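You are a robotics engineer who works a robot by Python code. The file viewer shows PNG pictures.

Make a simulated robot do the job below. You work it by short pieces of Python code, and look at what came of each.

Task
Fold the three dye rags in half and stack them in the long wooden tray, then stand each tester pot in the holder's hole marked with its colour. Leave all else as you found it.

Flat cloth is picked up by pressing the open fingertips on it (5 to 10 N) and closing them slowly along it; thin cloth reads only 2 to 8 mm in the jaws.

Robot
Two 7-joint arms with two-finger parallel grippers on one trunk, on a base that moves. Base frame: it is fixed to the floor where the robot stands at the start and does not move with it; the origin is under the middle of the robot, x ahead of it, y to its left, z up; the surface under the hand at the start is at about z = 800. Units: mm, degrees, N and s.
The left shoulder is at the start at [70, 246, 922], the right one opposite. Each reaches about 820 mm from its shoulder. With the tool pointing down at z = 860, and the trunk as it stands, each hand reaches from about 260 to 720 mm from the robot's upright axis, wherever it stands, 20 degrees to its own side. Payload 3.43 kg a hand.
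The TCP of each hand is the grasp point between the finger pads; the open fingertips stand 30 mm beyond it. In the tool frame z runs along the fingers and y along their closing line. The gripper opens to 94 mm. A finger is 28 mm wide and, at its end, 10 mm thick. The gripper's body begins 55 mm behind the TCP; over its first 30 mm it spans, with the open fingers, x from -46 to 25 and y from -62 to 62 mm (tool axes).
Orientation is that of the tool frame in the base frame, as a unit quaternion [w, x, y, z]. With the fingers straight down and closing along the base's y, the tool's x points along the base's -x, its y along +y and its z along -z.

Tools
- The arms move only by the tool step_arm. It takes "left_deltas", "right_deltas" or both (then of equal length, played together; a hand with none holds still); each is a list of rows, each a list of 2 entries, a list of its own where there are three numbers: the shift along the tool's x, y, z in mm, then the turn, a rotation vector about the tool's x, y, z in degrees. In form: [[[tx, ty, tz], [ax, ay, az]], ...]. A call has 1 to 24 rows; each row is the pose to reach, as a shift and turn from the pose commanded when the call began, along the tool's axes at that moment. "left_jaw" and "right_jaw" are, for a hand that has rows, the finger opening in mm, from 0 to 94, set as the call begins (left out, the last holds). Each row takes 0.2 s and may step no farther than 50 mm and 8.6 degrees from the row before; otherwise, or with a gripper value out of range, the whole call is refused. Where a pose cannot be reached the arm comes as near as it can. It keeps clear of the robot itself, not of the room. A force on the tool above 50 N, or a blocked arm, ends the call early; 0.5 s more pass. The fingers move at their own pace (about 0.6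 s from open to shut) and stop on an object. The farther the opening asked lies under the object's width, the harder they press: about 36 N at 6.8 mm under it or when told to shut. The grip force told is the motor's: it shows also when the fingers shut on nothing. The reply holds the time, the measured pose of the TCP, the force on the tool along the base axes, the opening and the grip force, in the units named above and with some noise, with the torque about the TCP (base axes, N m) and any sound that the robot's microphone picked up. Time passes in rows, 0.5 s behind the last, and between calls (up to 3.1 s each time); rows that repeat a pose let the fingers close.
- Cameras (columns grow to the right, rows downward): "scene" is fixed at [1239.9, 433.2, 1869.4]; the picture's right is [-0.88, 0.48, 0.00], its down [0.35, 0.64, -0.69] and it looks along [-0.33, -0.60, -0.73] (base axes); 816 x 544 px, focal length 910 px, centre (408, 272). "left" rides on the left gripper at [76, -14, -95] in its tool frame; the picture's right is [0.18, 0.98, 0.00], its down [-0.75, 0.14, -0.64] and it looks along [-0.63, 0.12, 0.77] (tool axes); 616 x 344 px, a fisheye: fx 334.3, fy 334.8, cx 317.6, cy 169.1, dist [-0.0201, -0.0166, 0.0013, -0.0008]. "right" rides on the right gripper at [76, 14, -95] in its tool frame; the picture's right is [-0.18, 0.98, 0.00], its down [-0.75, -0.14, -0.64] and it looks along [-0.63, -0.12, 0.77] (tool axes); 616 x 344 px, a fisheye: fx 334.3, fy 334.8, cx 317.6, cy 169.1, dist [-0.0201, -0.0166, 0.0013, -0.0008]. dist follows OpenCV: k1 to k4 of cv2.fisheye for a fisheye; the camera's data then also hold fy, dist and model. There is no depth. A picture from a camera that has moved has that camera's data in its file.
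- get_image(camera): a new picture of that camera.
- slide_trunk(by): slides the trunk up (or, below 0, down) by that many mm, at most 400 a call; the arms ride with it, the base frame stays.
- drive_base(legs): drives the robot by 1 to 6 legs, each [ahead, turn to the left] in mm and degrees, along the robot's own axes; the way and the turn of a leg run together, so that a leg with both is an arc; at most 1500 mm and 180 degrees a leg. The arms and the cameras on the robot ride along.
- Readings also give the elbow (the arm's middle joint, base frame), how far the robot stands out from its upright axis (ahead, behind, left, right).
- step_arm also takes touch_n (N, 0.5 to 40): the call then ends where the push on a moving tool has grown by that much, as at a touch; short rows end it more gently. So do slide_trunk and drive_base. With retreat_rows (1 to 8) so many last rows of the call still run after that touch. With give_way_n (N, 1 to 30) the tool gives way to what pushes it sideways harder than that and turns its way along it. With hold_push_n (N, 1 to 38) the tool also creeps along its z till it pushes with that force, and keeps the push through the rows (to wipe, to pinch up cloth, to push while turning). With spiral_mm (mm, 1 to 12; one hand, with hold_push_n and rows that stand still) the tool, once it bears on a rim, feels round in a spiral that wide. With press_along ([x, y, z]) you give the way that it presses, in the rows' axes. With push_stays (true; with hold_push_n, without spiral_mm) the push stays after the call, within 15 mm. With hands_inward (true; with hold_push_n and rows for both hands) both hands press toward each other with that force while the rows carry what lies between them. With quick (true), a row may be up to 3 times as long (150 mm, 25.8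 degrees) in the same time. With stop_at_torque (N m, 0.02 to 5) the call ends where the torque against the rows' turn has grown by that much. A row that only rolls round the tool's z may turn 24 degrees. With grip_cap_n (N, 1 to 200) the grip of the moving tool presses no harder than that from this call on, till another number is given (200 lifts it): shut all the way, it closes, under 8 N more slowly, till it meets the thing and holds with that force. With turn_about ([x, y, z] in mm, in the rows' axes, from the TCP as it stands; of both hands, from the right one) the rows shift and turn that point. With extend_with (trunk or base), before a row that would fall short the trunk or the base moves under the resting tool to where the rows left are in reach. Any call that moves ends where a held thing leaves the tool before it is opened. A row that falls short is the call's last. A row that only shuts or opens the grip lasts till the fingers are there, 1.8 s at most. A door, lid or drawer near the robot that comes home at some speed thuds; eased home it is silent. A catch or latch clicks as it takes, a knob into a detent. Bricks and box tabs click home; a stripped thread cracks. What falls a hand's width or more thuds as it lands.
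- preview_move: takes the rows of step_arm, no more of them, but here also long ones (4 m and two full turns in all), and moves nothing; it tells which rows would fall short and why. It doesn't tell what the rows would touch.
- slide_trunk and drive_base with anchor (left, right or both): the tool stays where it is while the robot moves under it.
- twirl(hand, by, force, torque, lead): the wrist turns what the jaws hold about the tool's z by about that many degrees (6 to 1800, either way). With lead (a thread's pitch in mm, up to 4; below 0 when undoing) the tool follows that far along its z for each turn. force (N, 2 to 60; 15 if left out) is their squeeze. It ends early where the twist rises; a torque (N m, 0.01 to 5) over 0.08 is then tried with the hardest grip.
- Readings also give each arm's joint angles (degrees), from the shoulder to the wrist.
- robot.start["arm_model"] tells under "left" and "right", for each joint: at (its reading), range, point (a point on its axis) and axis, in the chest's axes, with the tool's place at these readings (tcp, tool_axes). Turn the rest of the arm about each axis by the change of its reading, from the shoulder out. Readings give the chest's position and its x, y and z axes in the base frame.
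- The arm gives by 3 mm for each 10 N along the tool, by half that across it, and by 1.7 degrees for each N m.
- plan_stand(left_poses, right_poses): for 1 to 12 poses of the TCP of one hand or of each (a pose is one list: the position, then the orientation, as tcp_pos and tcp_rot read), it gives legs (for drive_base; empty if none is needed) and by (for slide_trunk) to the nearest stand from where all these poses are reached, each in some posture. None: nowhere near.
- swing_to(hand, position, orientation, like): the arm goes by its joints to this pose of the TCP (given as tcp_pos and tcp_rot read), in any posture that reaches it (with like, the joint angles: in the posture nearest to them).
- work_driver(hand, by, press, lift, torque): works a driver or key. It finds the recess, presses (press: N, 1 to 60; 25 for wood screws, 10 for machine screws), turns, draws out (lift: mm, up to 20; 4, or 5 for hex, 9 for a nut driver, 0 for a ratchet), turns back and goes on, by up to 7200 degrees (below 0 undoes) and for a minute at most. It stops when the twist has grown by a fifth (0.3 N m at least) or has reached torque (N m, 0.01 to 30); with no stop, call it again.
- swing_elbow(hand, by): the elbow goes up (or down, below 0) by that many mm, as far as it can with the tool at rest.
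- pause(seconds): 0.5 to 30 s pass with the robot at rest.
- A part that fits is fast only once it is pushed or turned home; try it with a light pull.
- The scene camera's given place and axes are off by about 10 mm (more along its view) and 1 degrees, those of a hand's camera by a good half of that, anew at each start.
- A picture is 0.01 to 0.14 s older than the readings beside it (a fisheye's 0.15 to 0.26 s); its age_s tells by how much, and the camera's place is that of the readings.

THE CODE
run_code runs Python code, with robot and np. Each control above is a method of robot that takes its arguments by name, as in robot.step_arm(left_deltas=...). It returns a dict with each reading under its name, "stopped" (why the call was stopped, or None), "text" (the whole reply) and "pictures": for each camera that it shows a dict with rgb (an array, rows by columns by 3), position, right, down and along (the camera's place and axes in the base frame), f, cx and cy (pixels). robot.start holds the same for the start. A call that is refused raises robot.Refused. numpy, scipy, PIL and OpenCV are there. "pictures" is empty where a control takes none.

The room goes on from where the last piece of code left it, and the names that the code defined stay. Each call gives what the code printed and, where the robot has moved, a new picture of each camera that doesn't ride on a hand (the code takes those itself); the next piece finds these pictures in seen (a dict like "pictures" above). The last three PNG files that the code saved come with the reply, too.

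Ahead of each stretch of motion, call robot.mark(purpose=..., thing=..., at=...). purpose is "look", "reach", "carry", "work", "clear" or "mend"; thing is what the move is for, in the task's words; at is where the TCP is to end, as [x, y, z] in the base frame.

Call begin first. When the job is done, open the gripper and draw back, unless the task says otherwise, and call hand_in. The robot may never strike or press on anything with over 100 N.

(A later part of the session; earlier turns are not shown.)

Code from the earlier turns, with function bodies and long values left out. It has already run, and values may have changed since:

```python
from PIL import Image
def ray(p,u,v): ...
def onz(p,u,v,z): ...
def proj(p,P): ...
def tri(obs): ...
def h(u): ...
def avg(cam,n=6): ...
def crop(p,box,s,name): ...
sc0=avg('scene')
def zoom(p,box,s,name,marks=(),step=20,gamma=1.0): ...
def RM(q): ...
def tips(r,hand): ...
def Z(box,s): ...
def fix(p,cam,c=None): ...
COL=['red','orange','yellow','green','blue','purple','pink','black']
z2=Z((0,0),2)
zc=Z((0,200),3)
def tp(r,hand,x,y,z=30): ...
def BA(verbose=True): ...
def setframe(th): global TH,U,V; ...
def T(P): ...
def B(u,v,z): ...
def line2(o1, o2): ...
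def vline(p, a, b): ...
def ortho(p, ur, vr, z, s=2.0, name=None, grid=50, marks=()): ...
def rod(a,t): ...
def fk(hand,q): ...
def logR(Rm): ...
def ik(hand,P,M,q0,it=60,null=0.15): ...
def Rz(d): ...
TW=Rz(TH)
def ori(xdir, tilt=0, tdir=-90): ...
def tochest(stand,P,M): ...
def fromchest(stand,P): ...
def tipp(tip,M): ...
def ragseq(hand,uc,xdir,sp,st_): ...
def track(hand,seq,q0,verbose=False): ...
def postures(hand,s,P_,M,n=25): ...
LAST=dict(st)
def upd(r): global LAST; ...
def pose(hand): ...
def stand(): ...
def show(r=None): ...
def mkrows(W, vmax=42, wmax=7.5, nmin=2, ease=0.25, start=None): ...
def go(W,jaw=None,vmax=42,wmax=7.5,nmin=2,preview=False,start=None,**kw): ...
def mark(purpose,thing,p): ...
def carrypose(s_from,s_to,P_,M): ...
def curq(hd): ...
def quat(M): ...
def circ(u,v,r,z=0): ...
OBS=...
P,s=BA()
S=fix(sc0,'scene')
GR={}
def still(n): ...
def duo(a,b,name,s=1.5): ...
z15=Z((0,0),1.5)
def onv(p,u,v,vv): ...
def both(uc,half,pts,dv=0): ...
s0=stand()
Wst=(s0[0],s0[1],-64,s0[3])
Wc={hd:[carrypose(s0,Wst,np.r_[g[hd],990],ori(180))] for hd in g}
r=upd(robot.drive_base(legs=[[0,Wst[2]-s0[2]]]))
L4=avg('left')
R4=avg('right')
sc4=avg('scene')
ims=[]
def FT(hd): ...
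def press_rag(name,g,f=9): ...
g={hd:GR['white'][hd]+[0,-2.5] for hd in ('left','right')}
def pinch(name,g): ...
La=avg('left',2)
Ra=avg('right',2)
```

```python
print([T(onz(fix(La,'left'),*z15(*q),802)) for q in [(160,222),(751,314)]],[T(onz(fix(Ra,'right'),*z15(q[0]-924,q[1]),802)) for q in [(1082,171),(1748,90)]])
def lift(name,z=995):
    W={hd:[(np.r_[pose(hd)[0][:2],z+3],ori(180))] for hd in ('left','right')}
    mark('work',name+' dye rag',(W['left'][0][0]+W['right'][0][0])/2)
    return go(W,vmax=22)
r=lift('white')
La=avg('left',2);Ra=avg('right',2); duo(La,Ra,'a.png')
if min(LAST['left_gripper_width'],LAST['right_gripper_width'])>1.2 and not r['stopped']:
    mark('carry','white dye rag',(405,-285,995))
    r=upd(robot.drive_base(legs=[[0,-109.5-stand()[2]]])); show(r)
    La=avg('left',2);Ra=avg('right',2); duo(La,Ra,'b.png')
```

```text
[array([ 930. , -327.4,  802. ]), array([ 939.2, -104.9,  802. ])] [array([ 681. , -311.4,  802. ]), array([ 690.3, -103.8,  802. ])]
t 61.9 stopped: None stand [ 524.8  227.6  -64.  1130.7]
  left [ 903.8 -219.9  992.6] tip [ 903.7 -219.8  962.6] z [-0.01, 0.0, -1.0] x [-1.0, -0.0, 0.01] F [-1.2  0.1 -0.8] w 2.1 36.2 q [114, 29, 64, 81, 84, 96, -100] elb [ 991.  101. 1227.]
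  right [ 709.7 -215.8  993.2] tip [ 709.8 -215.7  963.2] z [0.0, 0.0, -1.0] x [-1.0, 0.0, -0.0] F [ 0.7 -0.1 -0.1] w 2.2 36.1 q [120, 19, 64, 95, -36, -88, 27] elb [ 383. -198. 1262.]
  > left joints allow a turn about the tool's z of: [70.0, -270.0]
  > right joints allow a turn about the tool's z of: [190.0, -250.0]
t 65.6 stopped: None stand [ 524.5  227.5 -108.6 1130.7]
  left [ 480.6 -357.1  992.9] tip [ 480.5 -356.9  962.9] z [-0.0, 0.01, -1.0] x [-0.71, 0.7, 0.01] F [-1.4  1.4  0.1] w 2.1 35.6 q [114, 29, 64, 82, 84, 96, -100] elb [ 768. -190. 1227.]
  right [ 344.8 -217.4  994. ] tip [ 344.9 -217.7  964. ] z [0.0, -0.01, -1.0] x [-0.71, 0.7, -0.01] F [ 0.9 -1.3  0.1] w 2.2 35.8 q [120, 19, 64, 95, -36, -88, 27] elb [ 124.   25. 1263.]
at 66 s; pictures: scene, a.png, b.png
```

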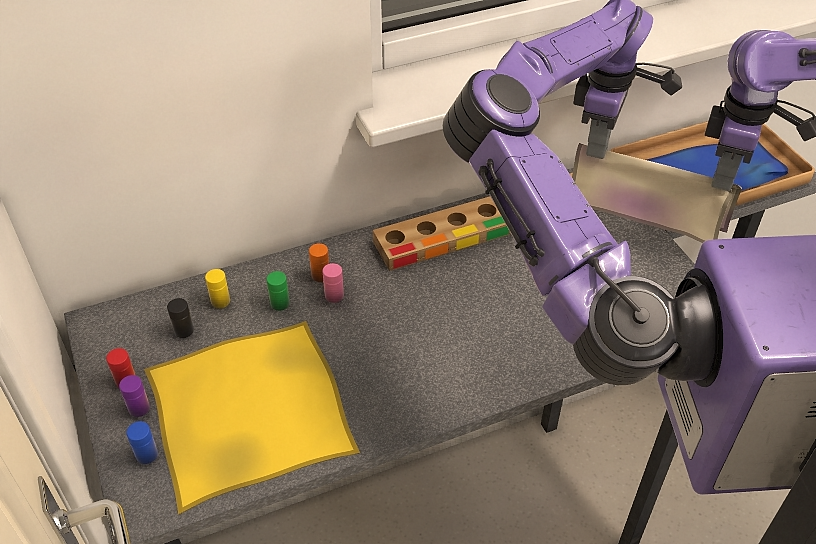

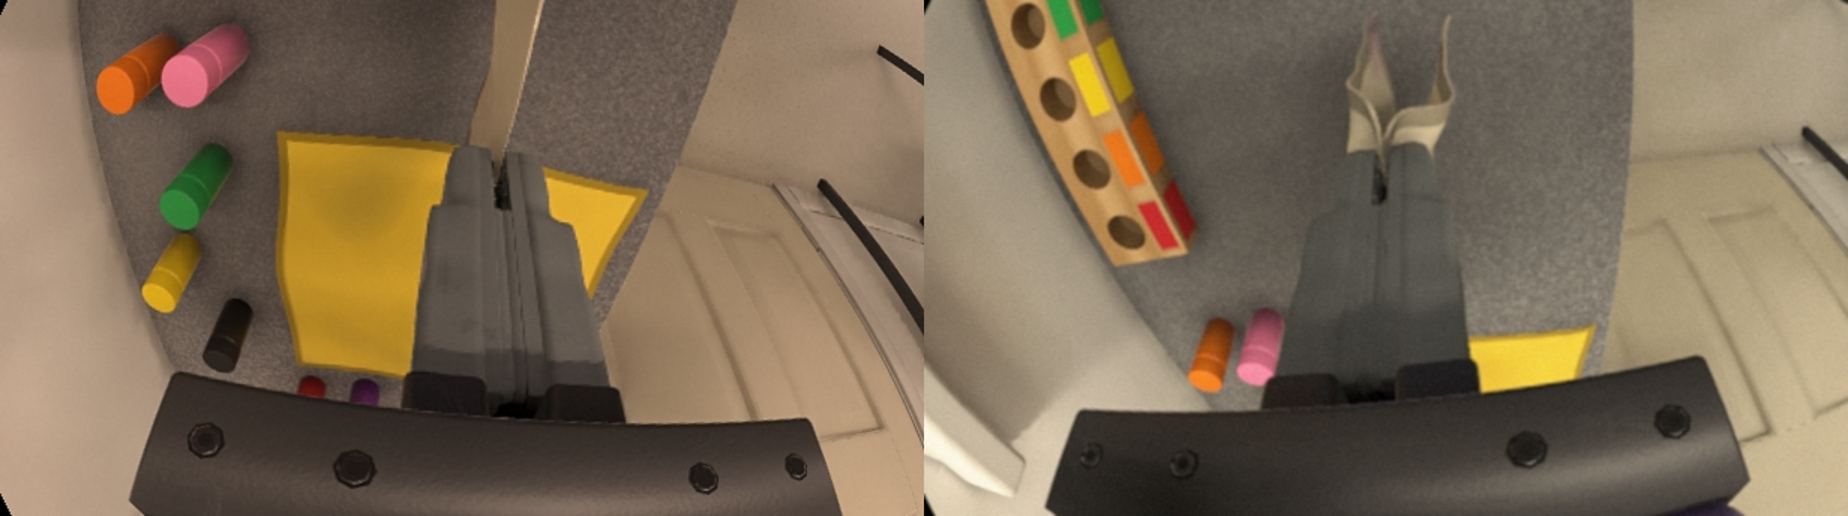

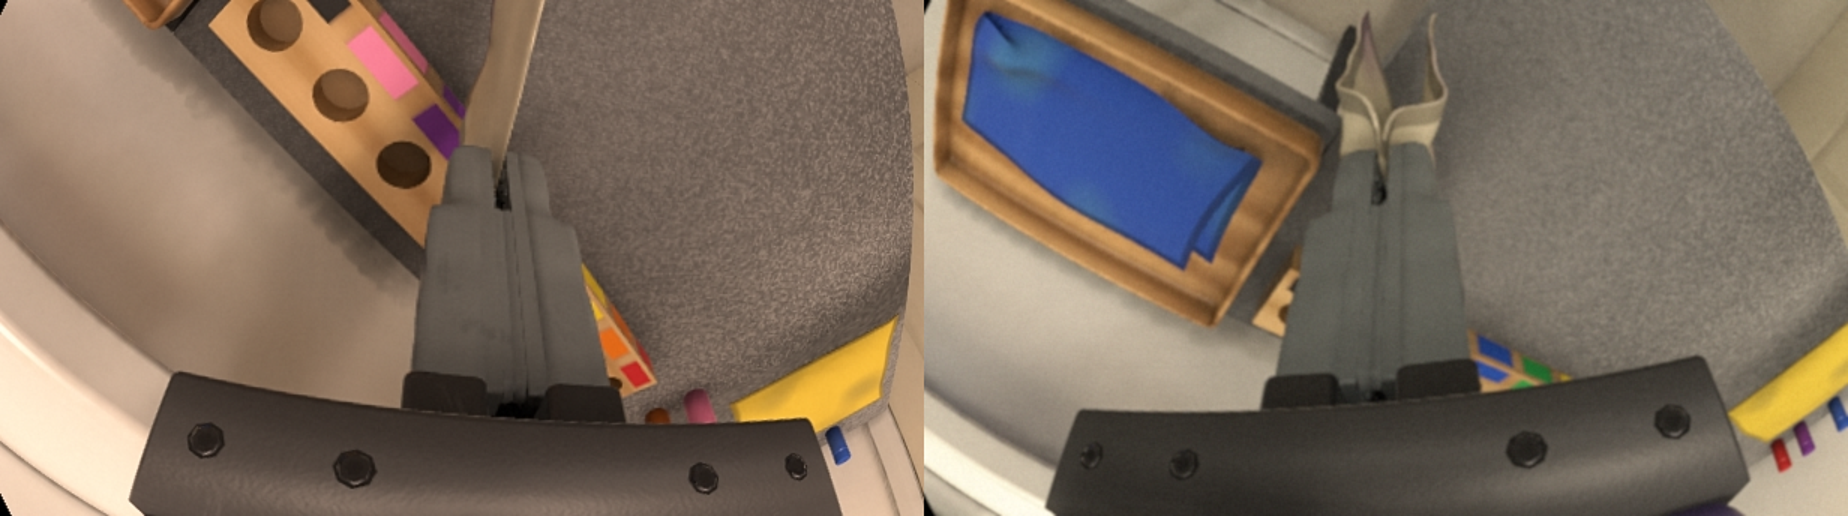

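```python
L5=avg('left');R5=avg('right')
def pair(pts,half):
    W={'left':[],'right':[]}
    for u,v,z,yaw,tl in pts:
        M=Rz(yaw)@ori(180,tl)
        for hd,sg in (('left',1),('right',-1)): W[hd].append((tipp(np.array([u,v,z])+sg*half*(Rz(yaw)@[1,0,0]),M),M))
    return W
def pairnow():
    a=pose('left');b=pose('right'); ta=a[0]+30*a[1][:,2];tb=b[0]+30*b[1][:,2]; d=ta-tb
    return (ta+tb)/2,np.degrees(np.arctan2(d[1],d[0])),np.linalg.norm(d)/2
c,yw,hf=pairnow(); print(c,yw,hf)
def totray(name,hf,zend=936):
    c,yw,_=pairnow()
    W=pair([(c[0]*.67+193*.33,c[1]*.7-.3*400,968,yw*.66,14),(c[0]*.33+193*.67,c[1]*.35-.65*400,966,yw*.33,29),(205,-415,955,yw*.05,44),(194,-455,zend,0,48)],hf)
    r=go(W,vmax=28,preview=True)
    assert 'every row' in r['text']
    mark('carry',name+' dye rag',tipp((194,-455,zend),ori(180,48)))
    go(W,vmax=28)
totray('white',96)
La=avg('left',2);Ra=avg('right',3); duo(La,Ra,'a.png'); s_=avg('scene',3); zoom(s_,(640,90,816,230),6,'b.png')
```

```text
[ 412.7 -287.3  963.5] -45.76253495124844 97.1724786818256
15 rows: every row is in reach
t 69.5 stopped: None stand [ 524.5  227.7 -108.6 1131.1]
  left [ 289.9 -432.   956. ] tip [ 289.9 -454.2  935.9] z [-0.0, -0.74, -0.67] x [-1.0, 0.0, -0.0] F [-1.1  0.1  0.4] w 2.2 36.3 q [102, -7, 59, 54, 47, 76, -20] elb [ 588. -164. 1173.]
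  right [  98.  -432.7  955.7] tip [  97.8 -455.   935.6] z [-0.0, -0.74, -0.67] x [-1.0, 0.0, 0.0] F [-1.8  2.3  4.8] w 2.2 36.0 q [95, 32, 73, 64, -86, -38, -58] elb [  62.   36. 1144.]
  > left joints allow a turn about the tool's z of: [160.0, -230.0]
  > right joints allow a turn about the tool's z of: [330.0, -110.0]
at 71 s; pictures: scene, a.png, b.png
```

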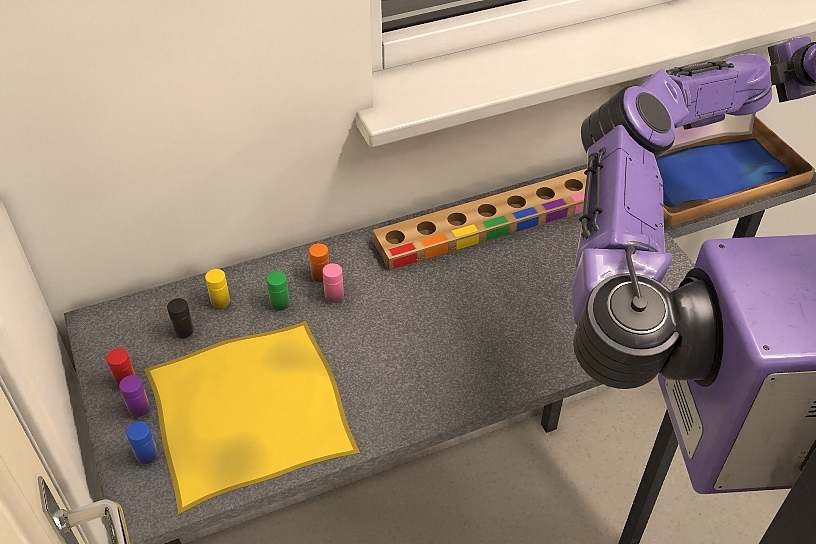

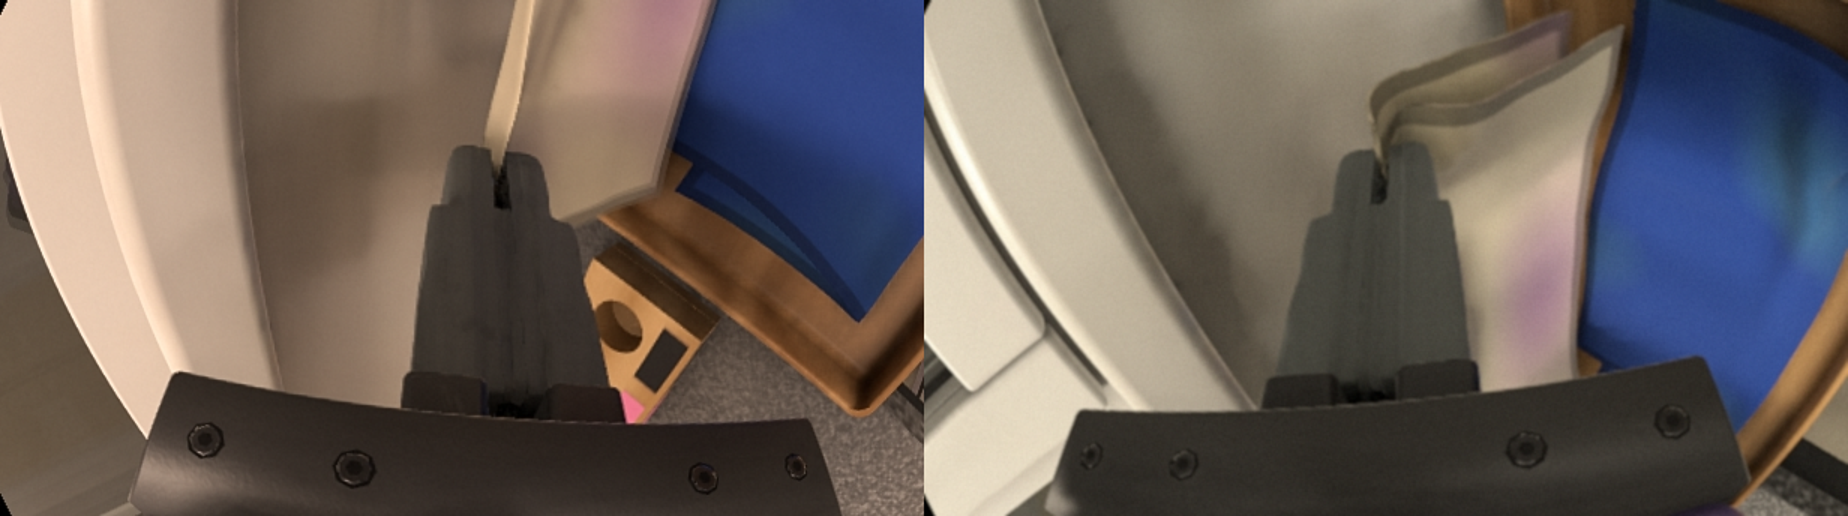

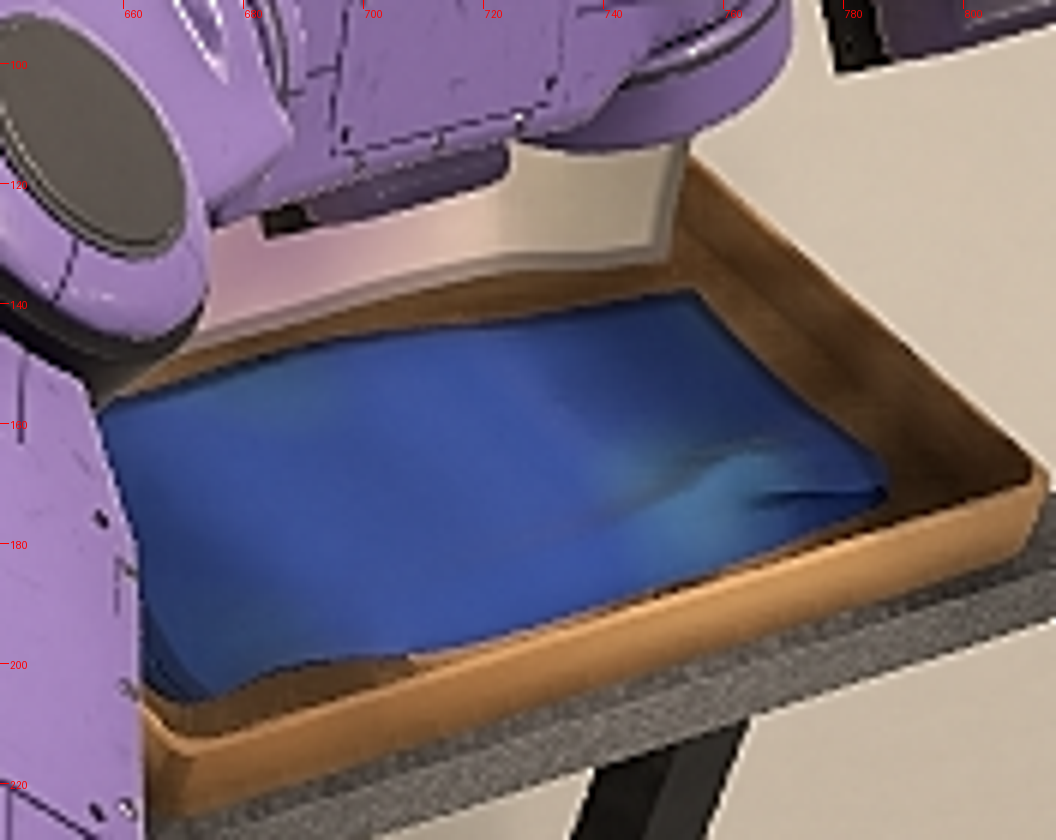

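```python
zz=Z((640,90),6)
Q,e=tri([(S,*zz(668,263)),(fix(Ra,'right'),*z15(1624-924,24))]); print(T(Q),e)
def lay(name,dz,vend=-350,v0=-459):
    W=both(194,96,[(0,v0,917+dz,48),(0,v0+11,902+dz,48),(0,v0+41,881+dz,46),(0,(v0+41+vend)/2,850+dz,43),(0,vend,826+dz,40)])
    mark('carry',name+' dye rag',tipp((194,vend,826+dz),ori(180,40)))
    go(W,vmax=14)
lay('white',6)
La=avg('left',3);Ra=avg('right',4); duo(La,Ra,'a.png')
```

```text
[  76.5 -438.   822.3] [np.float64(1.115145865966924), np.float64(1.1151458659670146)]
t 73.9 stopped: None stand [ 524.4  227.5 -108.6 1130.6]
  left [ 289.5 -332.1  854.3] tip [ 289.5 -351.4  831.3] z [-0.0, -0.64, -0.77] x [-1.0, -0.0, 0.0] F [-0.3 -0.1  0.5] w 2.2 36.0 q [97, -7, 57, 69, 44, 79, -5] elb [ 588. -166. 1150.]
  right [  98.  -331.5  854.4] tip [  98.2 -350.8  831.5] z [0.01, -0.64, -0.76] x [-1.0, -0.01, -0.0] F [-1.9  1.5  4.1] w 2.2 35.6 q [94, 46, 64, 86, -102, -35, -43] elb [  19.   90. 1131.]
  > left joints allow a turn about the tool's z of: [170.0, -230.0]
  > right joints allow a turn about the tool's z of: [220.0, -130.0]
at 74 s; pictures: scene, a.png
```

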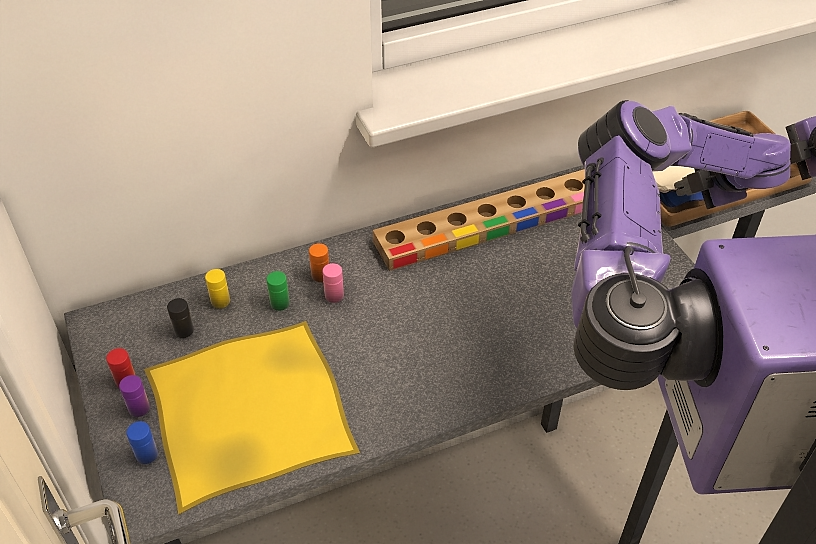

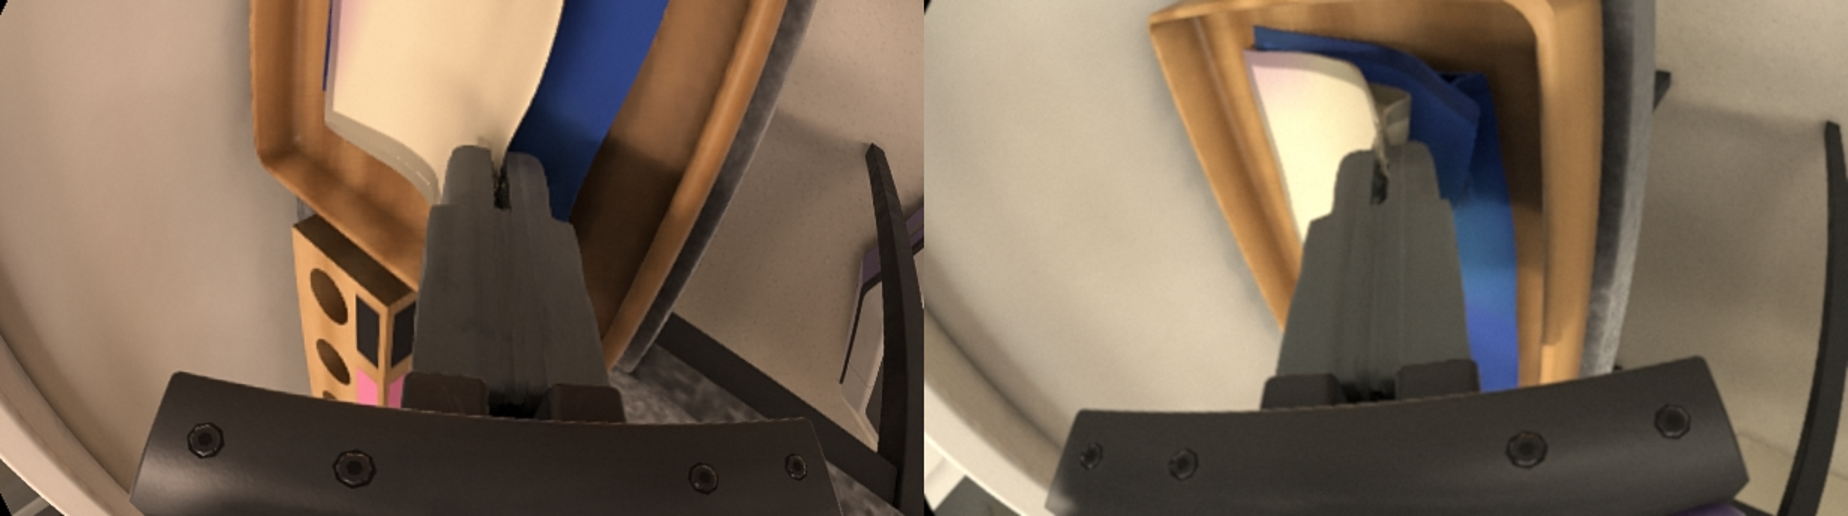

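```python
def release(name,dz,vend=-350):
    mark('clear',name+' dye rag',tipp((194,-290,910),ori(180,32)))
    rows=mkrows(both(194,96,[(0,vend+18,842+dz,40),(0,-290,910,32)]),vmax=22)
    r=upd(robot.step_arm(left_deltas=still(2)+rows['left'],right_deltas=still(2)+rows['right'],left_jaw=16,right_jaw=16)); show(r)
release('white',6)
La=avg('left',3);Ra=avg('right',4); duo(La,Ra,'a.png')
s0=stand(); g=GR['yellow']
Y=(735,200,-50,s0[3])
for hd in g:
    w,mm,res=track(hd,[(Y,np.r_[g[hd],z],ori(180)) for z in (990,830)],curq(hd),True)
Wc={hd:[carrypose(s0,Y,np.r_[g[hd],990],ori(180))] for hd in g}
print(Wc); go(Wc,preview=True)
```

```text
t 76.6 stopped: None stand [ 524.4  227.6 -108.6 1130.3]
  left [ 290.1 -273.6  936.2] tip [ 290.2 -289.5  910.8] z [0.0, -0.53, -0.85] x [-1.0, -0.0, -0.0] F [-0.5  0.   0.3] w 16.2 0.1 q [108, -3, 65, 80, 54, 88, -11] elb [ 607. -166. 1207.]
  right [  98.3 -273.9  935.6] tip [  98.1 -289.8  910.1] z [-0.0, -0.53, -0.85] x [-1.0, 0.01, 0.0] F [-1.4  1.7  3.1] w 16.2 0.0 q [107, 55, 64, 100, -84, -56, -44] elb [  -0.  138. 1172.]
  > left joints allow a turn about the tool's z of: [160.0, -250.0]
  > right joints allow a turn about the tool's z of: [330.0, -120.0]
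   [ 108.   12.   66.   58.   84.  100. -120.] e0.0 m35 elbow [1175.  114. 1207.]
   [  90.   11.   66.   54.   81.   84. -114.] e0.0 m34 elbow [1175.  100. 1121.]
   [119.  24.  64.  96. -38. -90.  39.] e0.0 m47 elbow [ 681. -260. 1253.]
   [102.  20.  58.  93. -59. -73.  37.] e0.0 m43 elbow [ 712. -273. 1173.]
{'left': [(array([ 408.5, -387.1,  990. ]), array([[-0.5,  0.9,  0. ],
       [ 0.9,  0.5,  0. ],
       [ 0. ,  0. , -1. ]]))], 'right': [(array([ 312. , -218.7,  990. ]), array([[-0.5,  0.9,  0. ],
       [ 0.9,  0.5,  0. ],
       [ 0. ,  0. , -1. ]]))]}
11 rows: every row is in reach
at 77 s; pictures: scene, a.png
```

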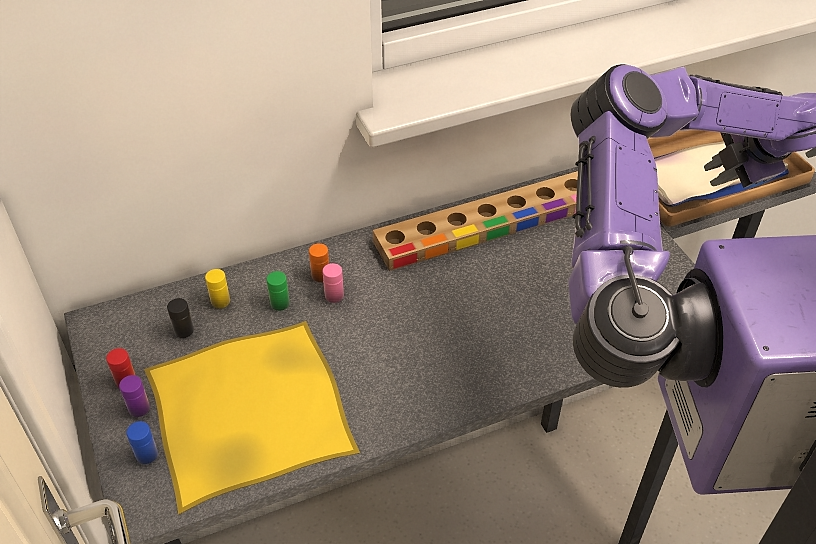

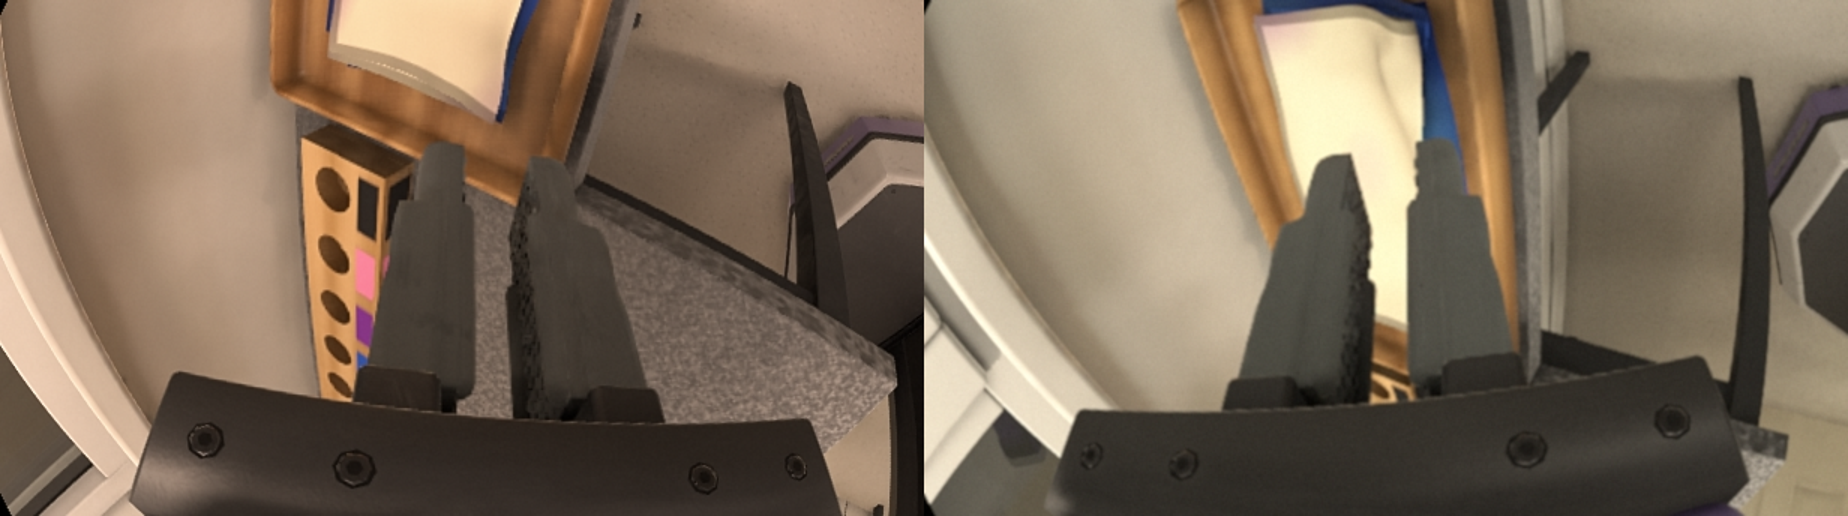

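```python
s0=stand(); g=GR['yellow']
Y=(690,122,-50,s0[3])
for hd in g:
    w,mm,res=track(hd,[(Y,np.r_[g[hd],z],ori(180)) for z in (990,830)],curq(hd),True)
Wc={hd:[carrypose(s0,Y,np.r_[g[hd]+[-50,25],990],ori(180))] for hd in g}
print(Wc); r=go(Wc,preview=True); assert 'every row' in r['text']
mark('reach','yellow dye rag',(*(g['left']+g['right'])/2+[-50,25],990))
go(Wc,jaw={'left':40,'right':40})
r=upd(robot.drive_base(legs=[[0,-15-s0[2]],[200,-35]])); show(r)
L6=avg('left');R6=avg('right');sc6=avg('scene')
ims=[]
for p,c in ((L6,'left'),(R6,'right')):
    ims.append(np.array(zoom(p,(0,0,616,344),2,None,[(*proj(fix(p,c),v)[0],) for v in P.values()])))
Image.fromarray(np.concatenate(ims,0)).save('a.png')
ortho(fix(sc6,'scene'),(20,370),(-510,-290),812,3,'b.png');
```

```text
[ 114.   29.   62.   77.   85.   96. -119.] e0.0 m52 elbow [1174.  112. 1225.]
   [  96.   27.   61.   74.   82.   79. -110.] e0.0 m50 elbow [1181.   91. 1146.]
   [117.  12.  69.  92. -37. -90.  48.] e0.0 m35 elbow [ 692. -311. 1252.]
   [ 98.   9.  63.  89. -59. -76.  48.] e0.0 m32 elbow [ 719. -322. 1159.]
{'left': [(array([ 493.7, -329.1,  990. ]), array([[-0.5,  0.9,  0. ],
       [ 0.9,  0.5,  0. ],
       [ 0. ,  0. , -1. ]]))], 'right': [(array([ 397.2, -160.7,  990. ]), array([[-0.5,  0.9,  0. ],
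       [ 0.9,  0.5,  0. ],
       [ 0. ,  0. , -1. ]]))]}
11 rows: every row is in reach
t 79.4 stopped: None stand [ 524.5  227.6 -108.6 1130.3]
  left [ 493.8 -329.   989. ] tip [ 493.7 -329.   959. ] z [-0.0, 0.0, -1.0] x [-0.52, 0.85, 0.0] F [-0.4  0.4  0.3] w 40.2 0.0 q [117, 33, 62, 91, 84, 94, -108] elb [ 791. -183. 1234.]
  right [ 397.1 -159.3  990.5] tip [ 397.1 -159.4  960.5] z [-0.0, -0.0, -1.0] x [-0.53, 0.85, -0.0] F [-0.6 -0.2  0.1] w 40.2 0.0 q [124, 17, 65, 107, -37, -83, 51] elb [ 138.   29. 1282.]
  > left joints allow a turn about the tool's z of: [60.0, -280.0]
  > right joints allow a turn about the tool's z of: [170.0, -270.0]
t 85.8 stopped: None stand [ 693.3  120.2  -49.9 1130.3]
  left [1153.2 -195.4  989. ] tip [1153.2 -195.4  959. ] z [0.0, 0.0, -1.0] x [-1.0, -0.0, 0.0] F [-0.1 -0.   0.1] w 40.2 0.2 q [117, 33, 62, 91, 84, 94, -108] elb [1182.  135. 1234.]
  right [ 957.3 -190.4  990.1] tip [ 957.3 -190.4  960.1] z [0.0, 0.0, -1.0] x [-1.0, -0.01, 0.0] F [-0.2 -0.8  0.2] w 40.2 0.1 q [125, 17, 65, 107, -37, -83, 51] elb [ 661. -313. 1282.]
at 86 s; pictures: scene, a.png, b.png
```

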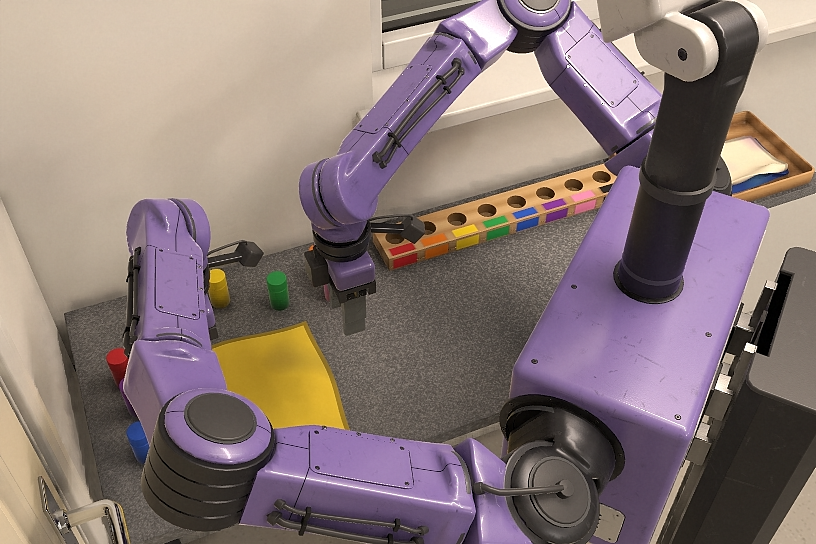

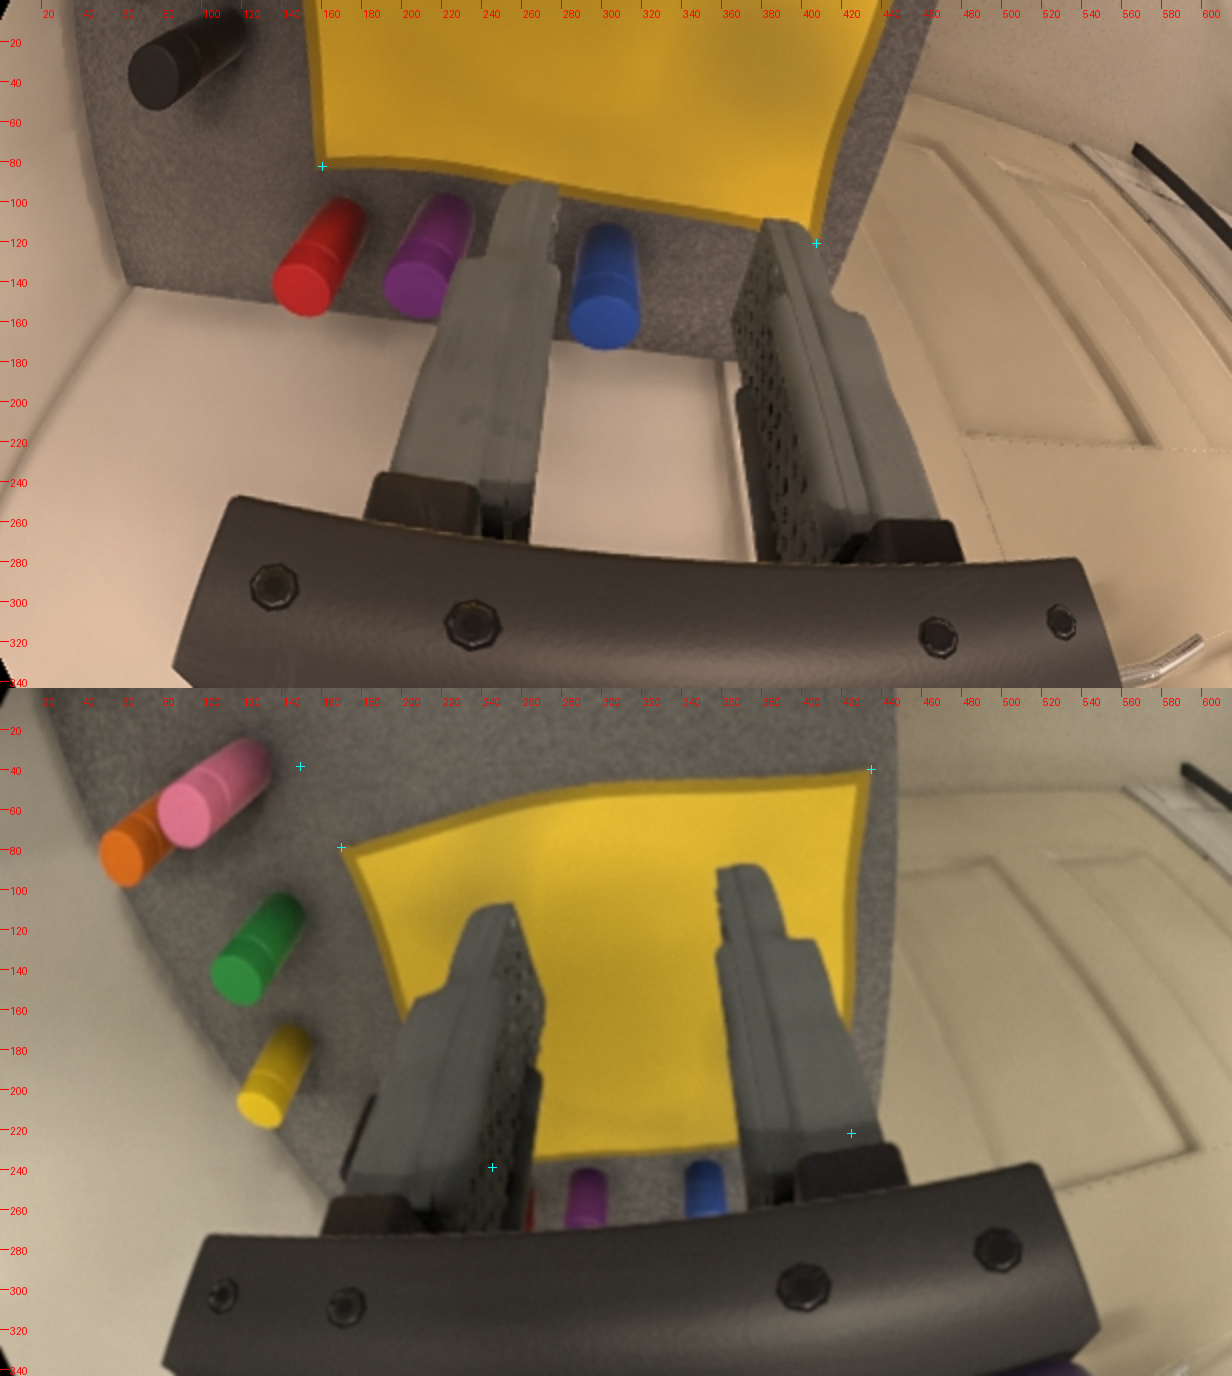

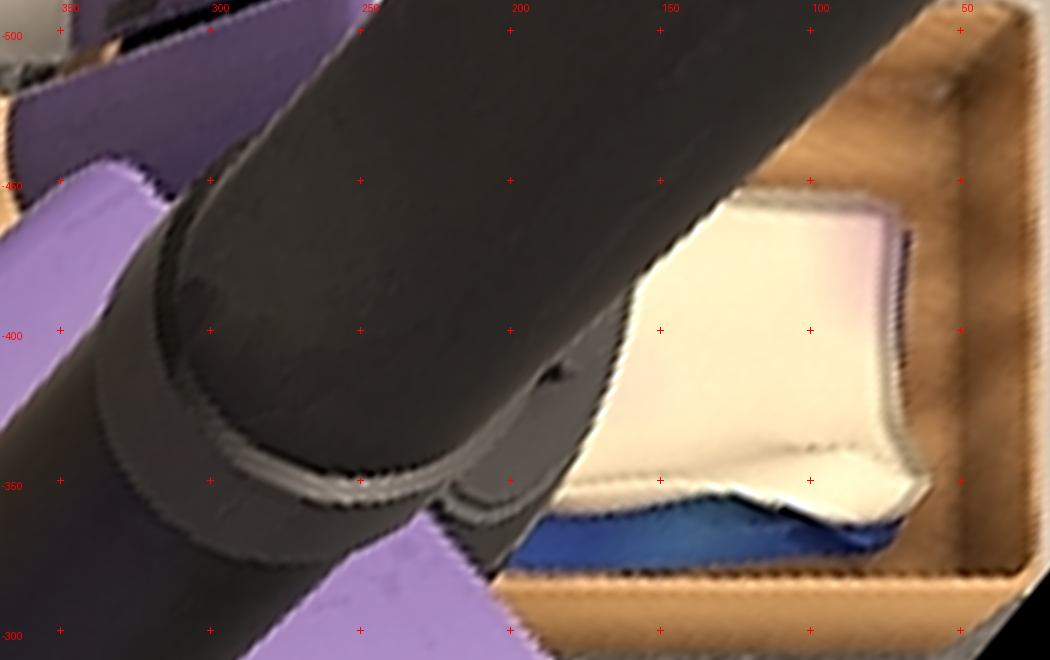

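```python
for c,xy in dict(red=(354,469),purple=(394,552),blue=(417,692),black=(534,319),yellow=(647,229),green=(830,236),orange=(956,151),pink=(998,213)).items(): OBS.append(('scene',sc0,'p_'+c,*zc(*xy),0.5))
for c,xy in dict(black=(153,77),red=(303,290),purple=(414,289),blue=(604,322)).items(): OBS.append(('left',L6,'p_'+c,*z2(*xy),0.8))
for c,xy in dict(orange=(146,115),pink=(238,102),green=(231,275),yellow=(204,390),black=(286,473)).items(): OBS.append(('left',L4,'p_'+c,*z2(*xy),0.8))
for c,xy in dict(orange=(121,857),pink=(184,814),green=(236,979),yellow=(260,1108)).items(): OBS.append(('right',R6,'p_'+c,*z2(xy[0],xy[1]-688),0.8))
for c,xy in zip(COL,[(265,1001),(219,916),(174,822),(135,723)]): OBS.append(('right',R4,'h_'+c,*z2(xy[0],xy[1]-688),0.6))
for c,xy in dict(black=(274,24),pink=(341,95),purple=(404,164)).items(): OBS.append(('left',L5,'h_'+c,*z15(*xy),0.8))
OBS+=[('left',L6,'c_y1',*z2(317,168),.8),('right',R6,'c_y2',*z2(342,849-688),.8),('right',R6,'c_y3',*z2(871,769-688),.8),('left',L4,'c_y2',*z2(363,171),.8),('left',L4,'c_y3',*z2(861,253),.8),('left',L4,'c_w1',*z2(352,81),.8),('left',L4,'c_w4',*z2(883,171),.8)]
P,s=BA(); S=fix(sc0,'scene')
for k,v in P.items():
    if k[:2]!='c_' or k[2]=='y': print(k,T(v))
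```

```text
{'scene': [-0.9, -4.51, -2.89, -0.01, 0.17, -0.04], 'left': [-2.72, -4.82, 5.43, -0.82, -0.35, 0.85], 'right': [3.01, -3.96, 3.4, -0.79, -0.27, -0.22]}
holder [742.54, -512.77, -5.94, 55.92, 827.32, 799.74, 860.05] rms 0.6163739390697865
  big left p_black [-0.3  2.5]
c_y1 [1227.4 -341.   801.1]
c_y2 [ 979.5 -338.4  800.9]
c_y3 [985.9 -87.5 801.1]
c_y4 [1234.4  -92.1  801.1]
p_black [1156.6 -390.2  860. ]
p_blue [1253.2 -194.2  860.1]
p_green [1005.2 -387.5  860. ]
p_orange [ 926.6 -420.1  860. ]
p_pink [ 921.1 -370.1  860. ]
p_purple [1247.9 -274.6  860.1]
p_red [1256.  -328.2  860.1]
p_yellow [1089.4 -427.8  860. ]
h_red [ 792.1 -432.3  827.3]
h_orange [ 736.2 -432.4  827.3]
h_yellow [ 680.2 -432.5  827.3]
h_green [ 624.3 -432.5  827.3]
h_blue [ 568.4 -432.6  827.3]
h_purple [ 512.5 -432.7  827.3]
h_pink [ 456.6 -432.7  827.3]
h_black [ 400.7 -432.8  827.3]
at 86 s; pictures: none, as the robot has not moved
```

```python
g={hd:GR['yellow'][hd]+[0,-1.5] for hd in ('left','right')}
f0=press_rag('yellow',g)
La=avg('left',2);Ra=avg('right',2); duo(La,Ra,'a.png')
if all(abs(pose(hd)[0][2]-831.7)<1.5 for hd in g):
    pinch('yellow',g)
    La=avg('left',2);Ra=avg('right',2); duo(La,Ra,'b.png')
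```

```text
t 87.9 stopped: None stand [ 692.9  121.1  -49.9 1130. ]
  left [1198.3 -220.4  838.6] tip [1198.3 -220.4  808.6] z [0.0, 0.0, -1.0] x [-1.0, -0.0, 0.0] F [-0.3 -0.3  1. ] w 40.2 0.0 q [98, 27, 60, 75, 82, 79, -110] elb [1183.   91. 1153.]
  right [1004.7 -215.2  838.9] tip [1004.7 -215.2  808.9] z [0.0, -0.0, -1.0] x [-1.0, -0.0, -0.0] F [ 0.4 -0.5  0.2] w 40.2 0.1 q [105, 6, 57, 90, -54, -70, 44] elb [ 727. -314. 1190.]
  > left joints allow a turn about the tool's z of: [60.0, -320.0]
  > right joints allow a turn about the tool's z of: [160.0, -230.0]
t 89.7 stopped: None stand [ 691.8  122.2  -49.9 1130. ]
  left [1198.2 -220.3  831.6] tip [1198.3 -220.3  801.6] z [0.0, -0.0, -1.0] x [-1.0, -0.0, -0.0] F [1.2 0.9 9. ] w 40.2 0.1 q [97, 27, 60, 74, 82, 78, -110] elb [1182.   89. 1149.]
  right [1004.9 -215.3  831.7] tip [1005.  -215.4  801.7] z [0.0, -0.0, -1.0] x [-1.0, 0.0, -0.0] F [ 0.9 -2.   9.7] w 40.2 0.0 q [104, 6, 56, 90, -54, -69, 44] elb [ 730. -312. 1186.]
  > left joints allow a turn about the tool's z of: [60.0, -280.0]
  > right joints allow a turn about the tool's z of: [160.0, -230.0]
left dF [1.5 1.3 8. ] dT [-0.007, -0.031, -0.03] centre of pressure u,v 3.860117686715592 -5.580744229956688
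right dF [ 0.6 -1.5  9.5] dT [0.074, 0.058, 0.03] centre of pressure u,v -6.114565455771152 12.7176881983731
t 94.1 stopped: None stand [ 691.6  122.9  -49.9 1130. ]
  left [1197.8 -219.8  831.6] tip [1197.9 -220.   801.6] z [0.0, -0.01, -1.0] x [-1.0, -0.0, -0.0] F [-0.5  0.3  8.5] w 2.2 34.4 q [97, 27, 60, 74, 82, 78, -110] elb [1183.   90. 1148.]
  right [1004.6 -213.2  831.8] tip [1004.8 -213.   801.8] z [0.01, 0.0, -1.0] x [-1.0, 0.0, -0.01] F [0.3 2.7 9.7] w 2.2 35.9 q [104, 6, 56, 90, -54, -69, 44] elb [ 730. -312. 1186.]
  > left joints allow a turn about the tool's z of: [60.0, -280.0]
  > right joints allow a turn about the tool's z of: [160.0, -230.0]
at 94 s; pictures: scene, a.png, b.png
```

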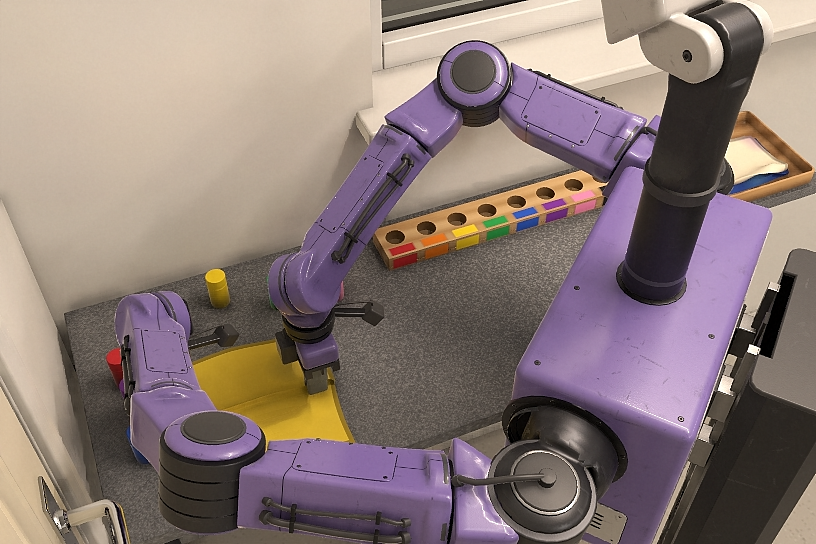

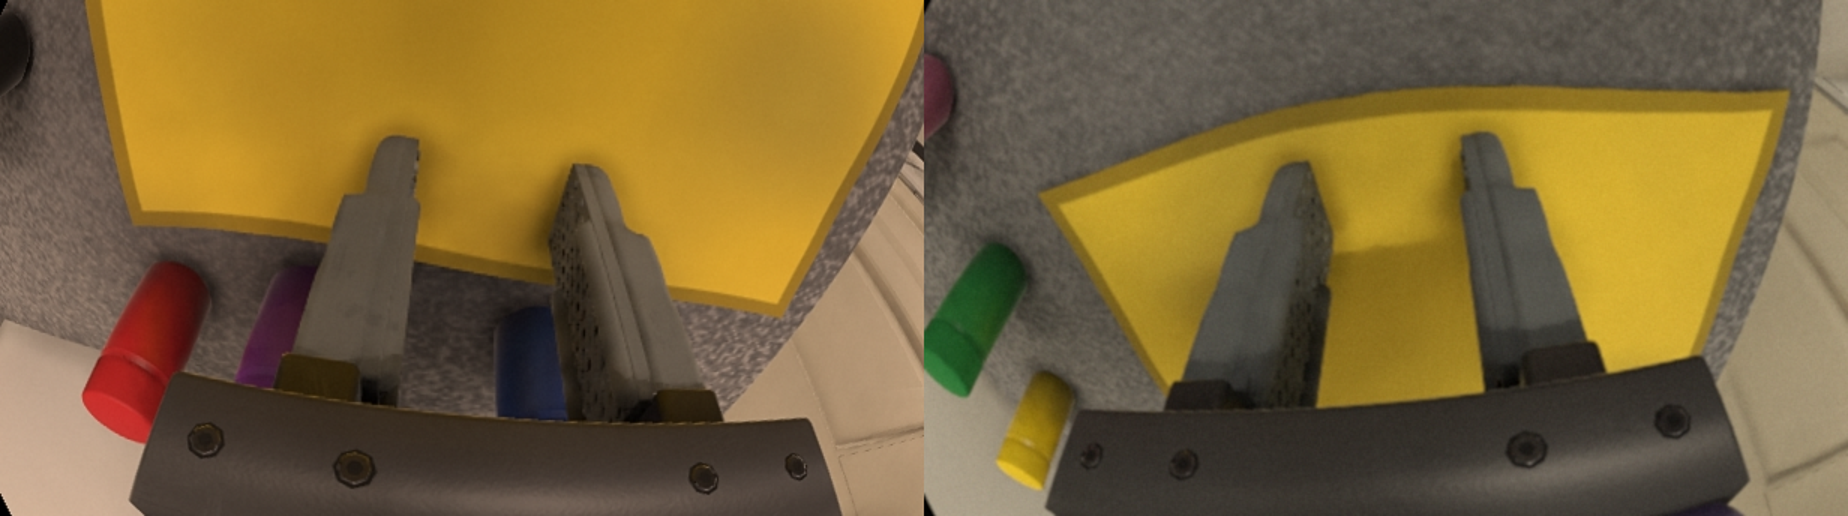

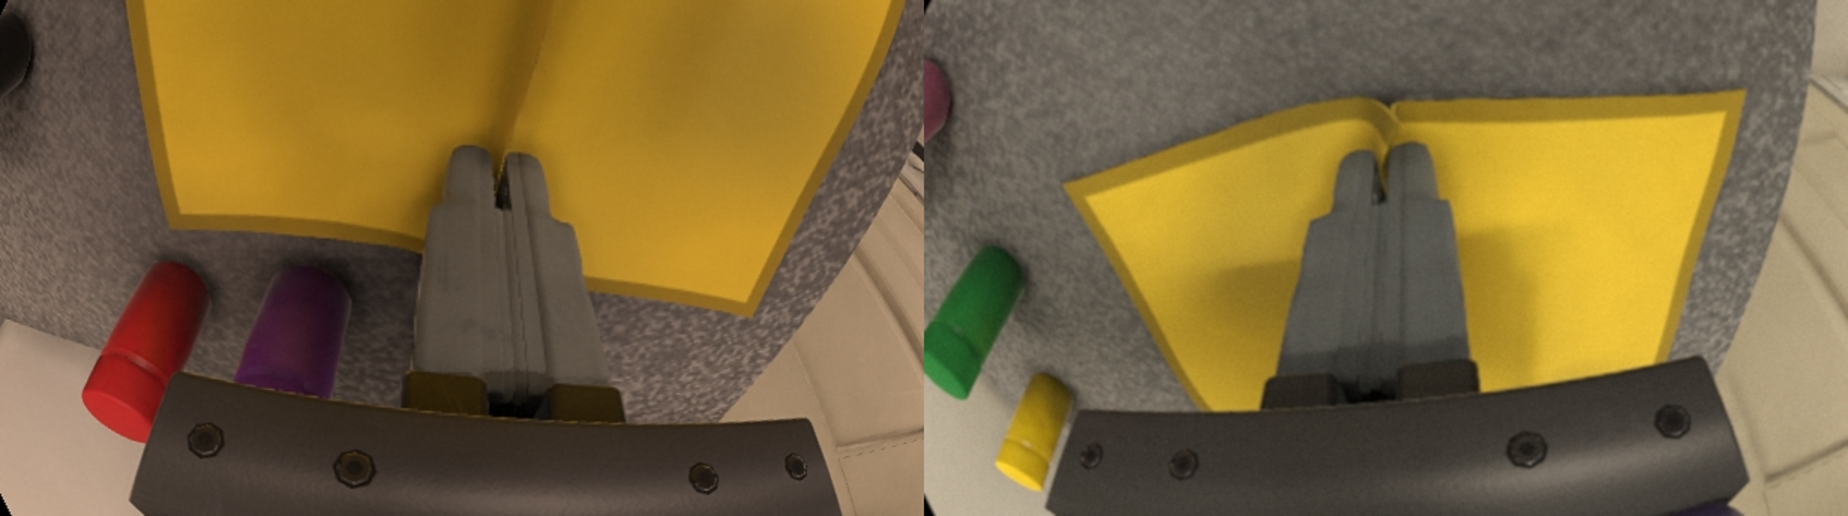

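```python
print([T(onz(fix(La,'left'),*z15(*q),802)) for q in [(169,229),(753,318)]],[T(onz(fix(Ra,'right'),*z15(q[0]-924,q[1]),802)) for q in [(1061,184),(1746,89)]])
W={}
for hd,du in (('left',-0.8),('right',0.8)):
    p=pose(hd)[0][:2]+[du,0]
    W[hd]=[(np.r_[p+[-5,0],900],ori(180)),(np.r_[p+[-15,3],960],ori(180)),(np.r_[p+[-50,25],1003],ori(180))]
mark('work','yellow dye rag',(W['left'][-1][0]+W['right'][-1][0])/2)
r=go(W,vmax=22)
La=avg('left',2);Ra=avg('right',2); duo(La,Ra,'a.png')
if min(LAST['left_gripper_width'],LAST['right_gripper_width'])>1.2 and not r['stopped']:
    mark('carry','yellow dye rag',(445,-245,1000))
    r=upd(robot.drive_base(legs=[[-200,35],[0,-94]])); show(r)
    La=avg('left',2);Ra=avg('right',2); duo(La,Ra,'b.png')
```

```text
[array([1227.9, -324.4,  802. ]), array([1235.4, -104.7,  802. ])] [array([ 977.9, -321. ,  802. ]), array([ 985.2, -103.1,  802. ])]
t 96.8 stopped: None stand [ 693.2  120.9  -49.9 1130.3]
  left [1148.6 -196.2  998.8] tip [1148.5 -196.   968.8] z [-0.0, 0.01, -1.0] x [-1.0, 0.0, 0.0] F [-0.1 -0.1  0. ] w 2.2 34.0 q [118, 33, 63, 91, 85, 95, -109] elb [1180.  133. 1239.]
  right [ 956.7 -189.3  998.8] tip [ 956.6 -189.5  968.8] z [-0.0, -0.01, -1.0] x [-1.0, -0.0, 0.0] F [-0.2 -0.6  0.3] w 2.2 35.9 q [126, 16, 65, 106, -35, -83, 50] elb [ 660. -309. 1289.]
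  > left joints allow a turn about the tool's z of: [60.0, -280.0]
  > right joints allow a turn about the tool's z of: [170.0, -280.0]
t 103.4 stopped: None stand [ 526.2  227.5 -109.9 1130.3]
  left [ 479.8 -325.5  998.4] tip [ 479.9 -325.3  968.4] z [0.0, 0.01, -1.0] x [-0.49, 0.87, 0.0] F [-0.2  0.6 -0.3] w 2.2 34.5 q [118, 33, 63, 91, 85, 95, -109] elb [ 780. -188. 1239.]
  right [ 389.3 -155.9  999.2] tip [ 389.1 -155.8  969.2] z [-0.01, 0.0, -1.0] x [-0.5, 0.87, 0.01] F [-0.5 -0.5 -0.1] w 2.2 35.7 q [126, 16, 65, 106, -34, -83, 50] elb [ 138.   42. 1290.]
at 104 s; pictures: scene, a.png, b.png
```

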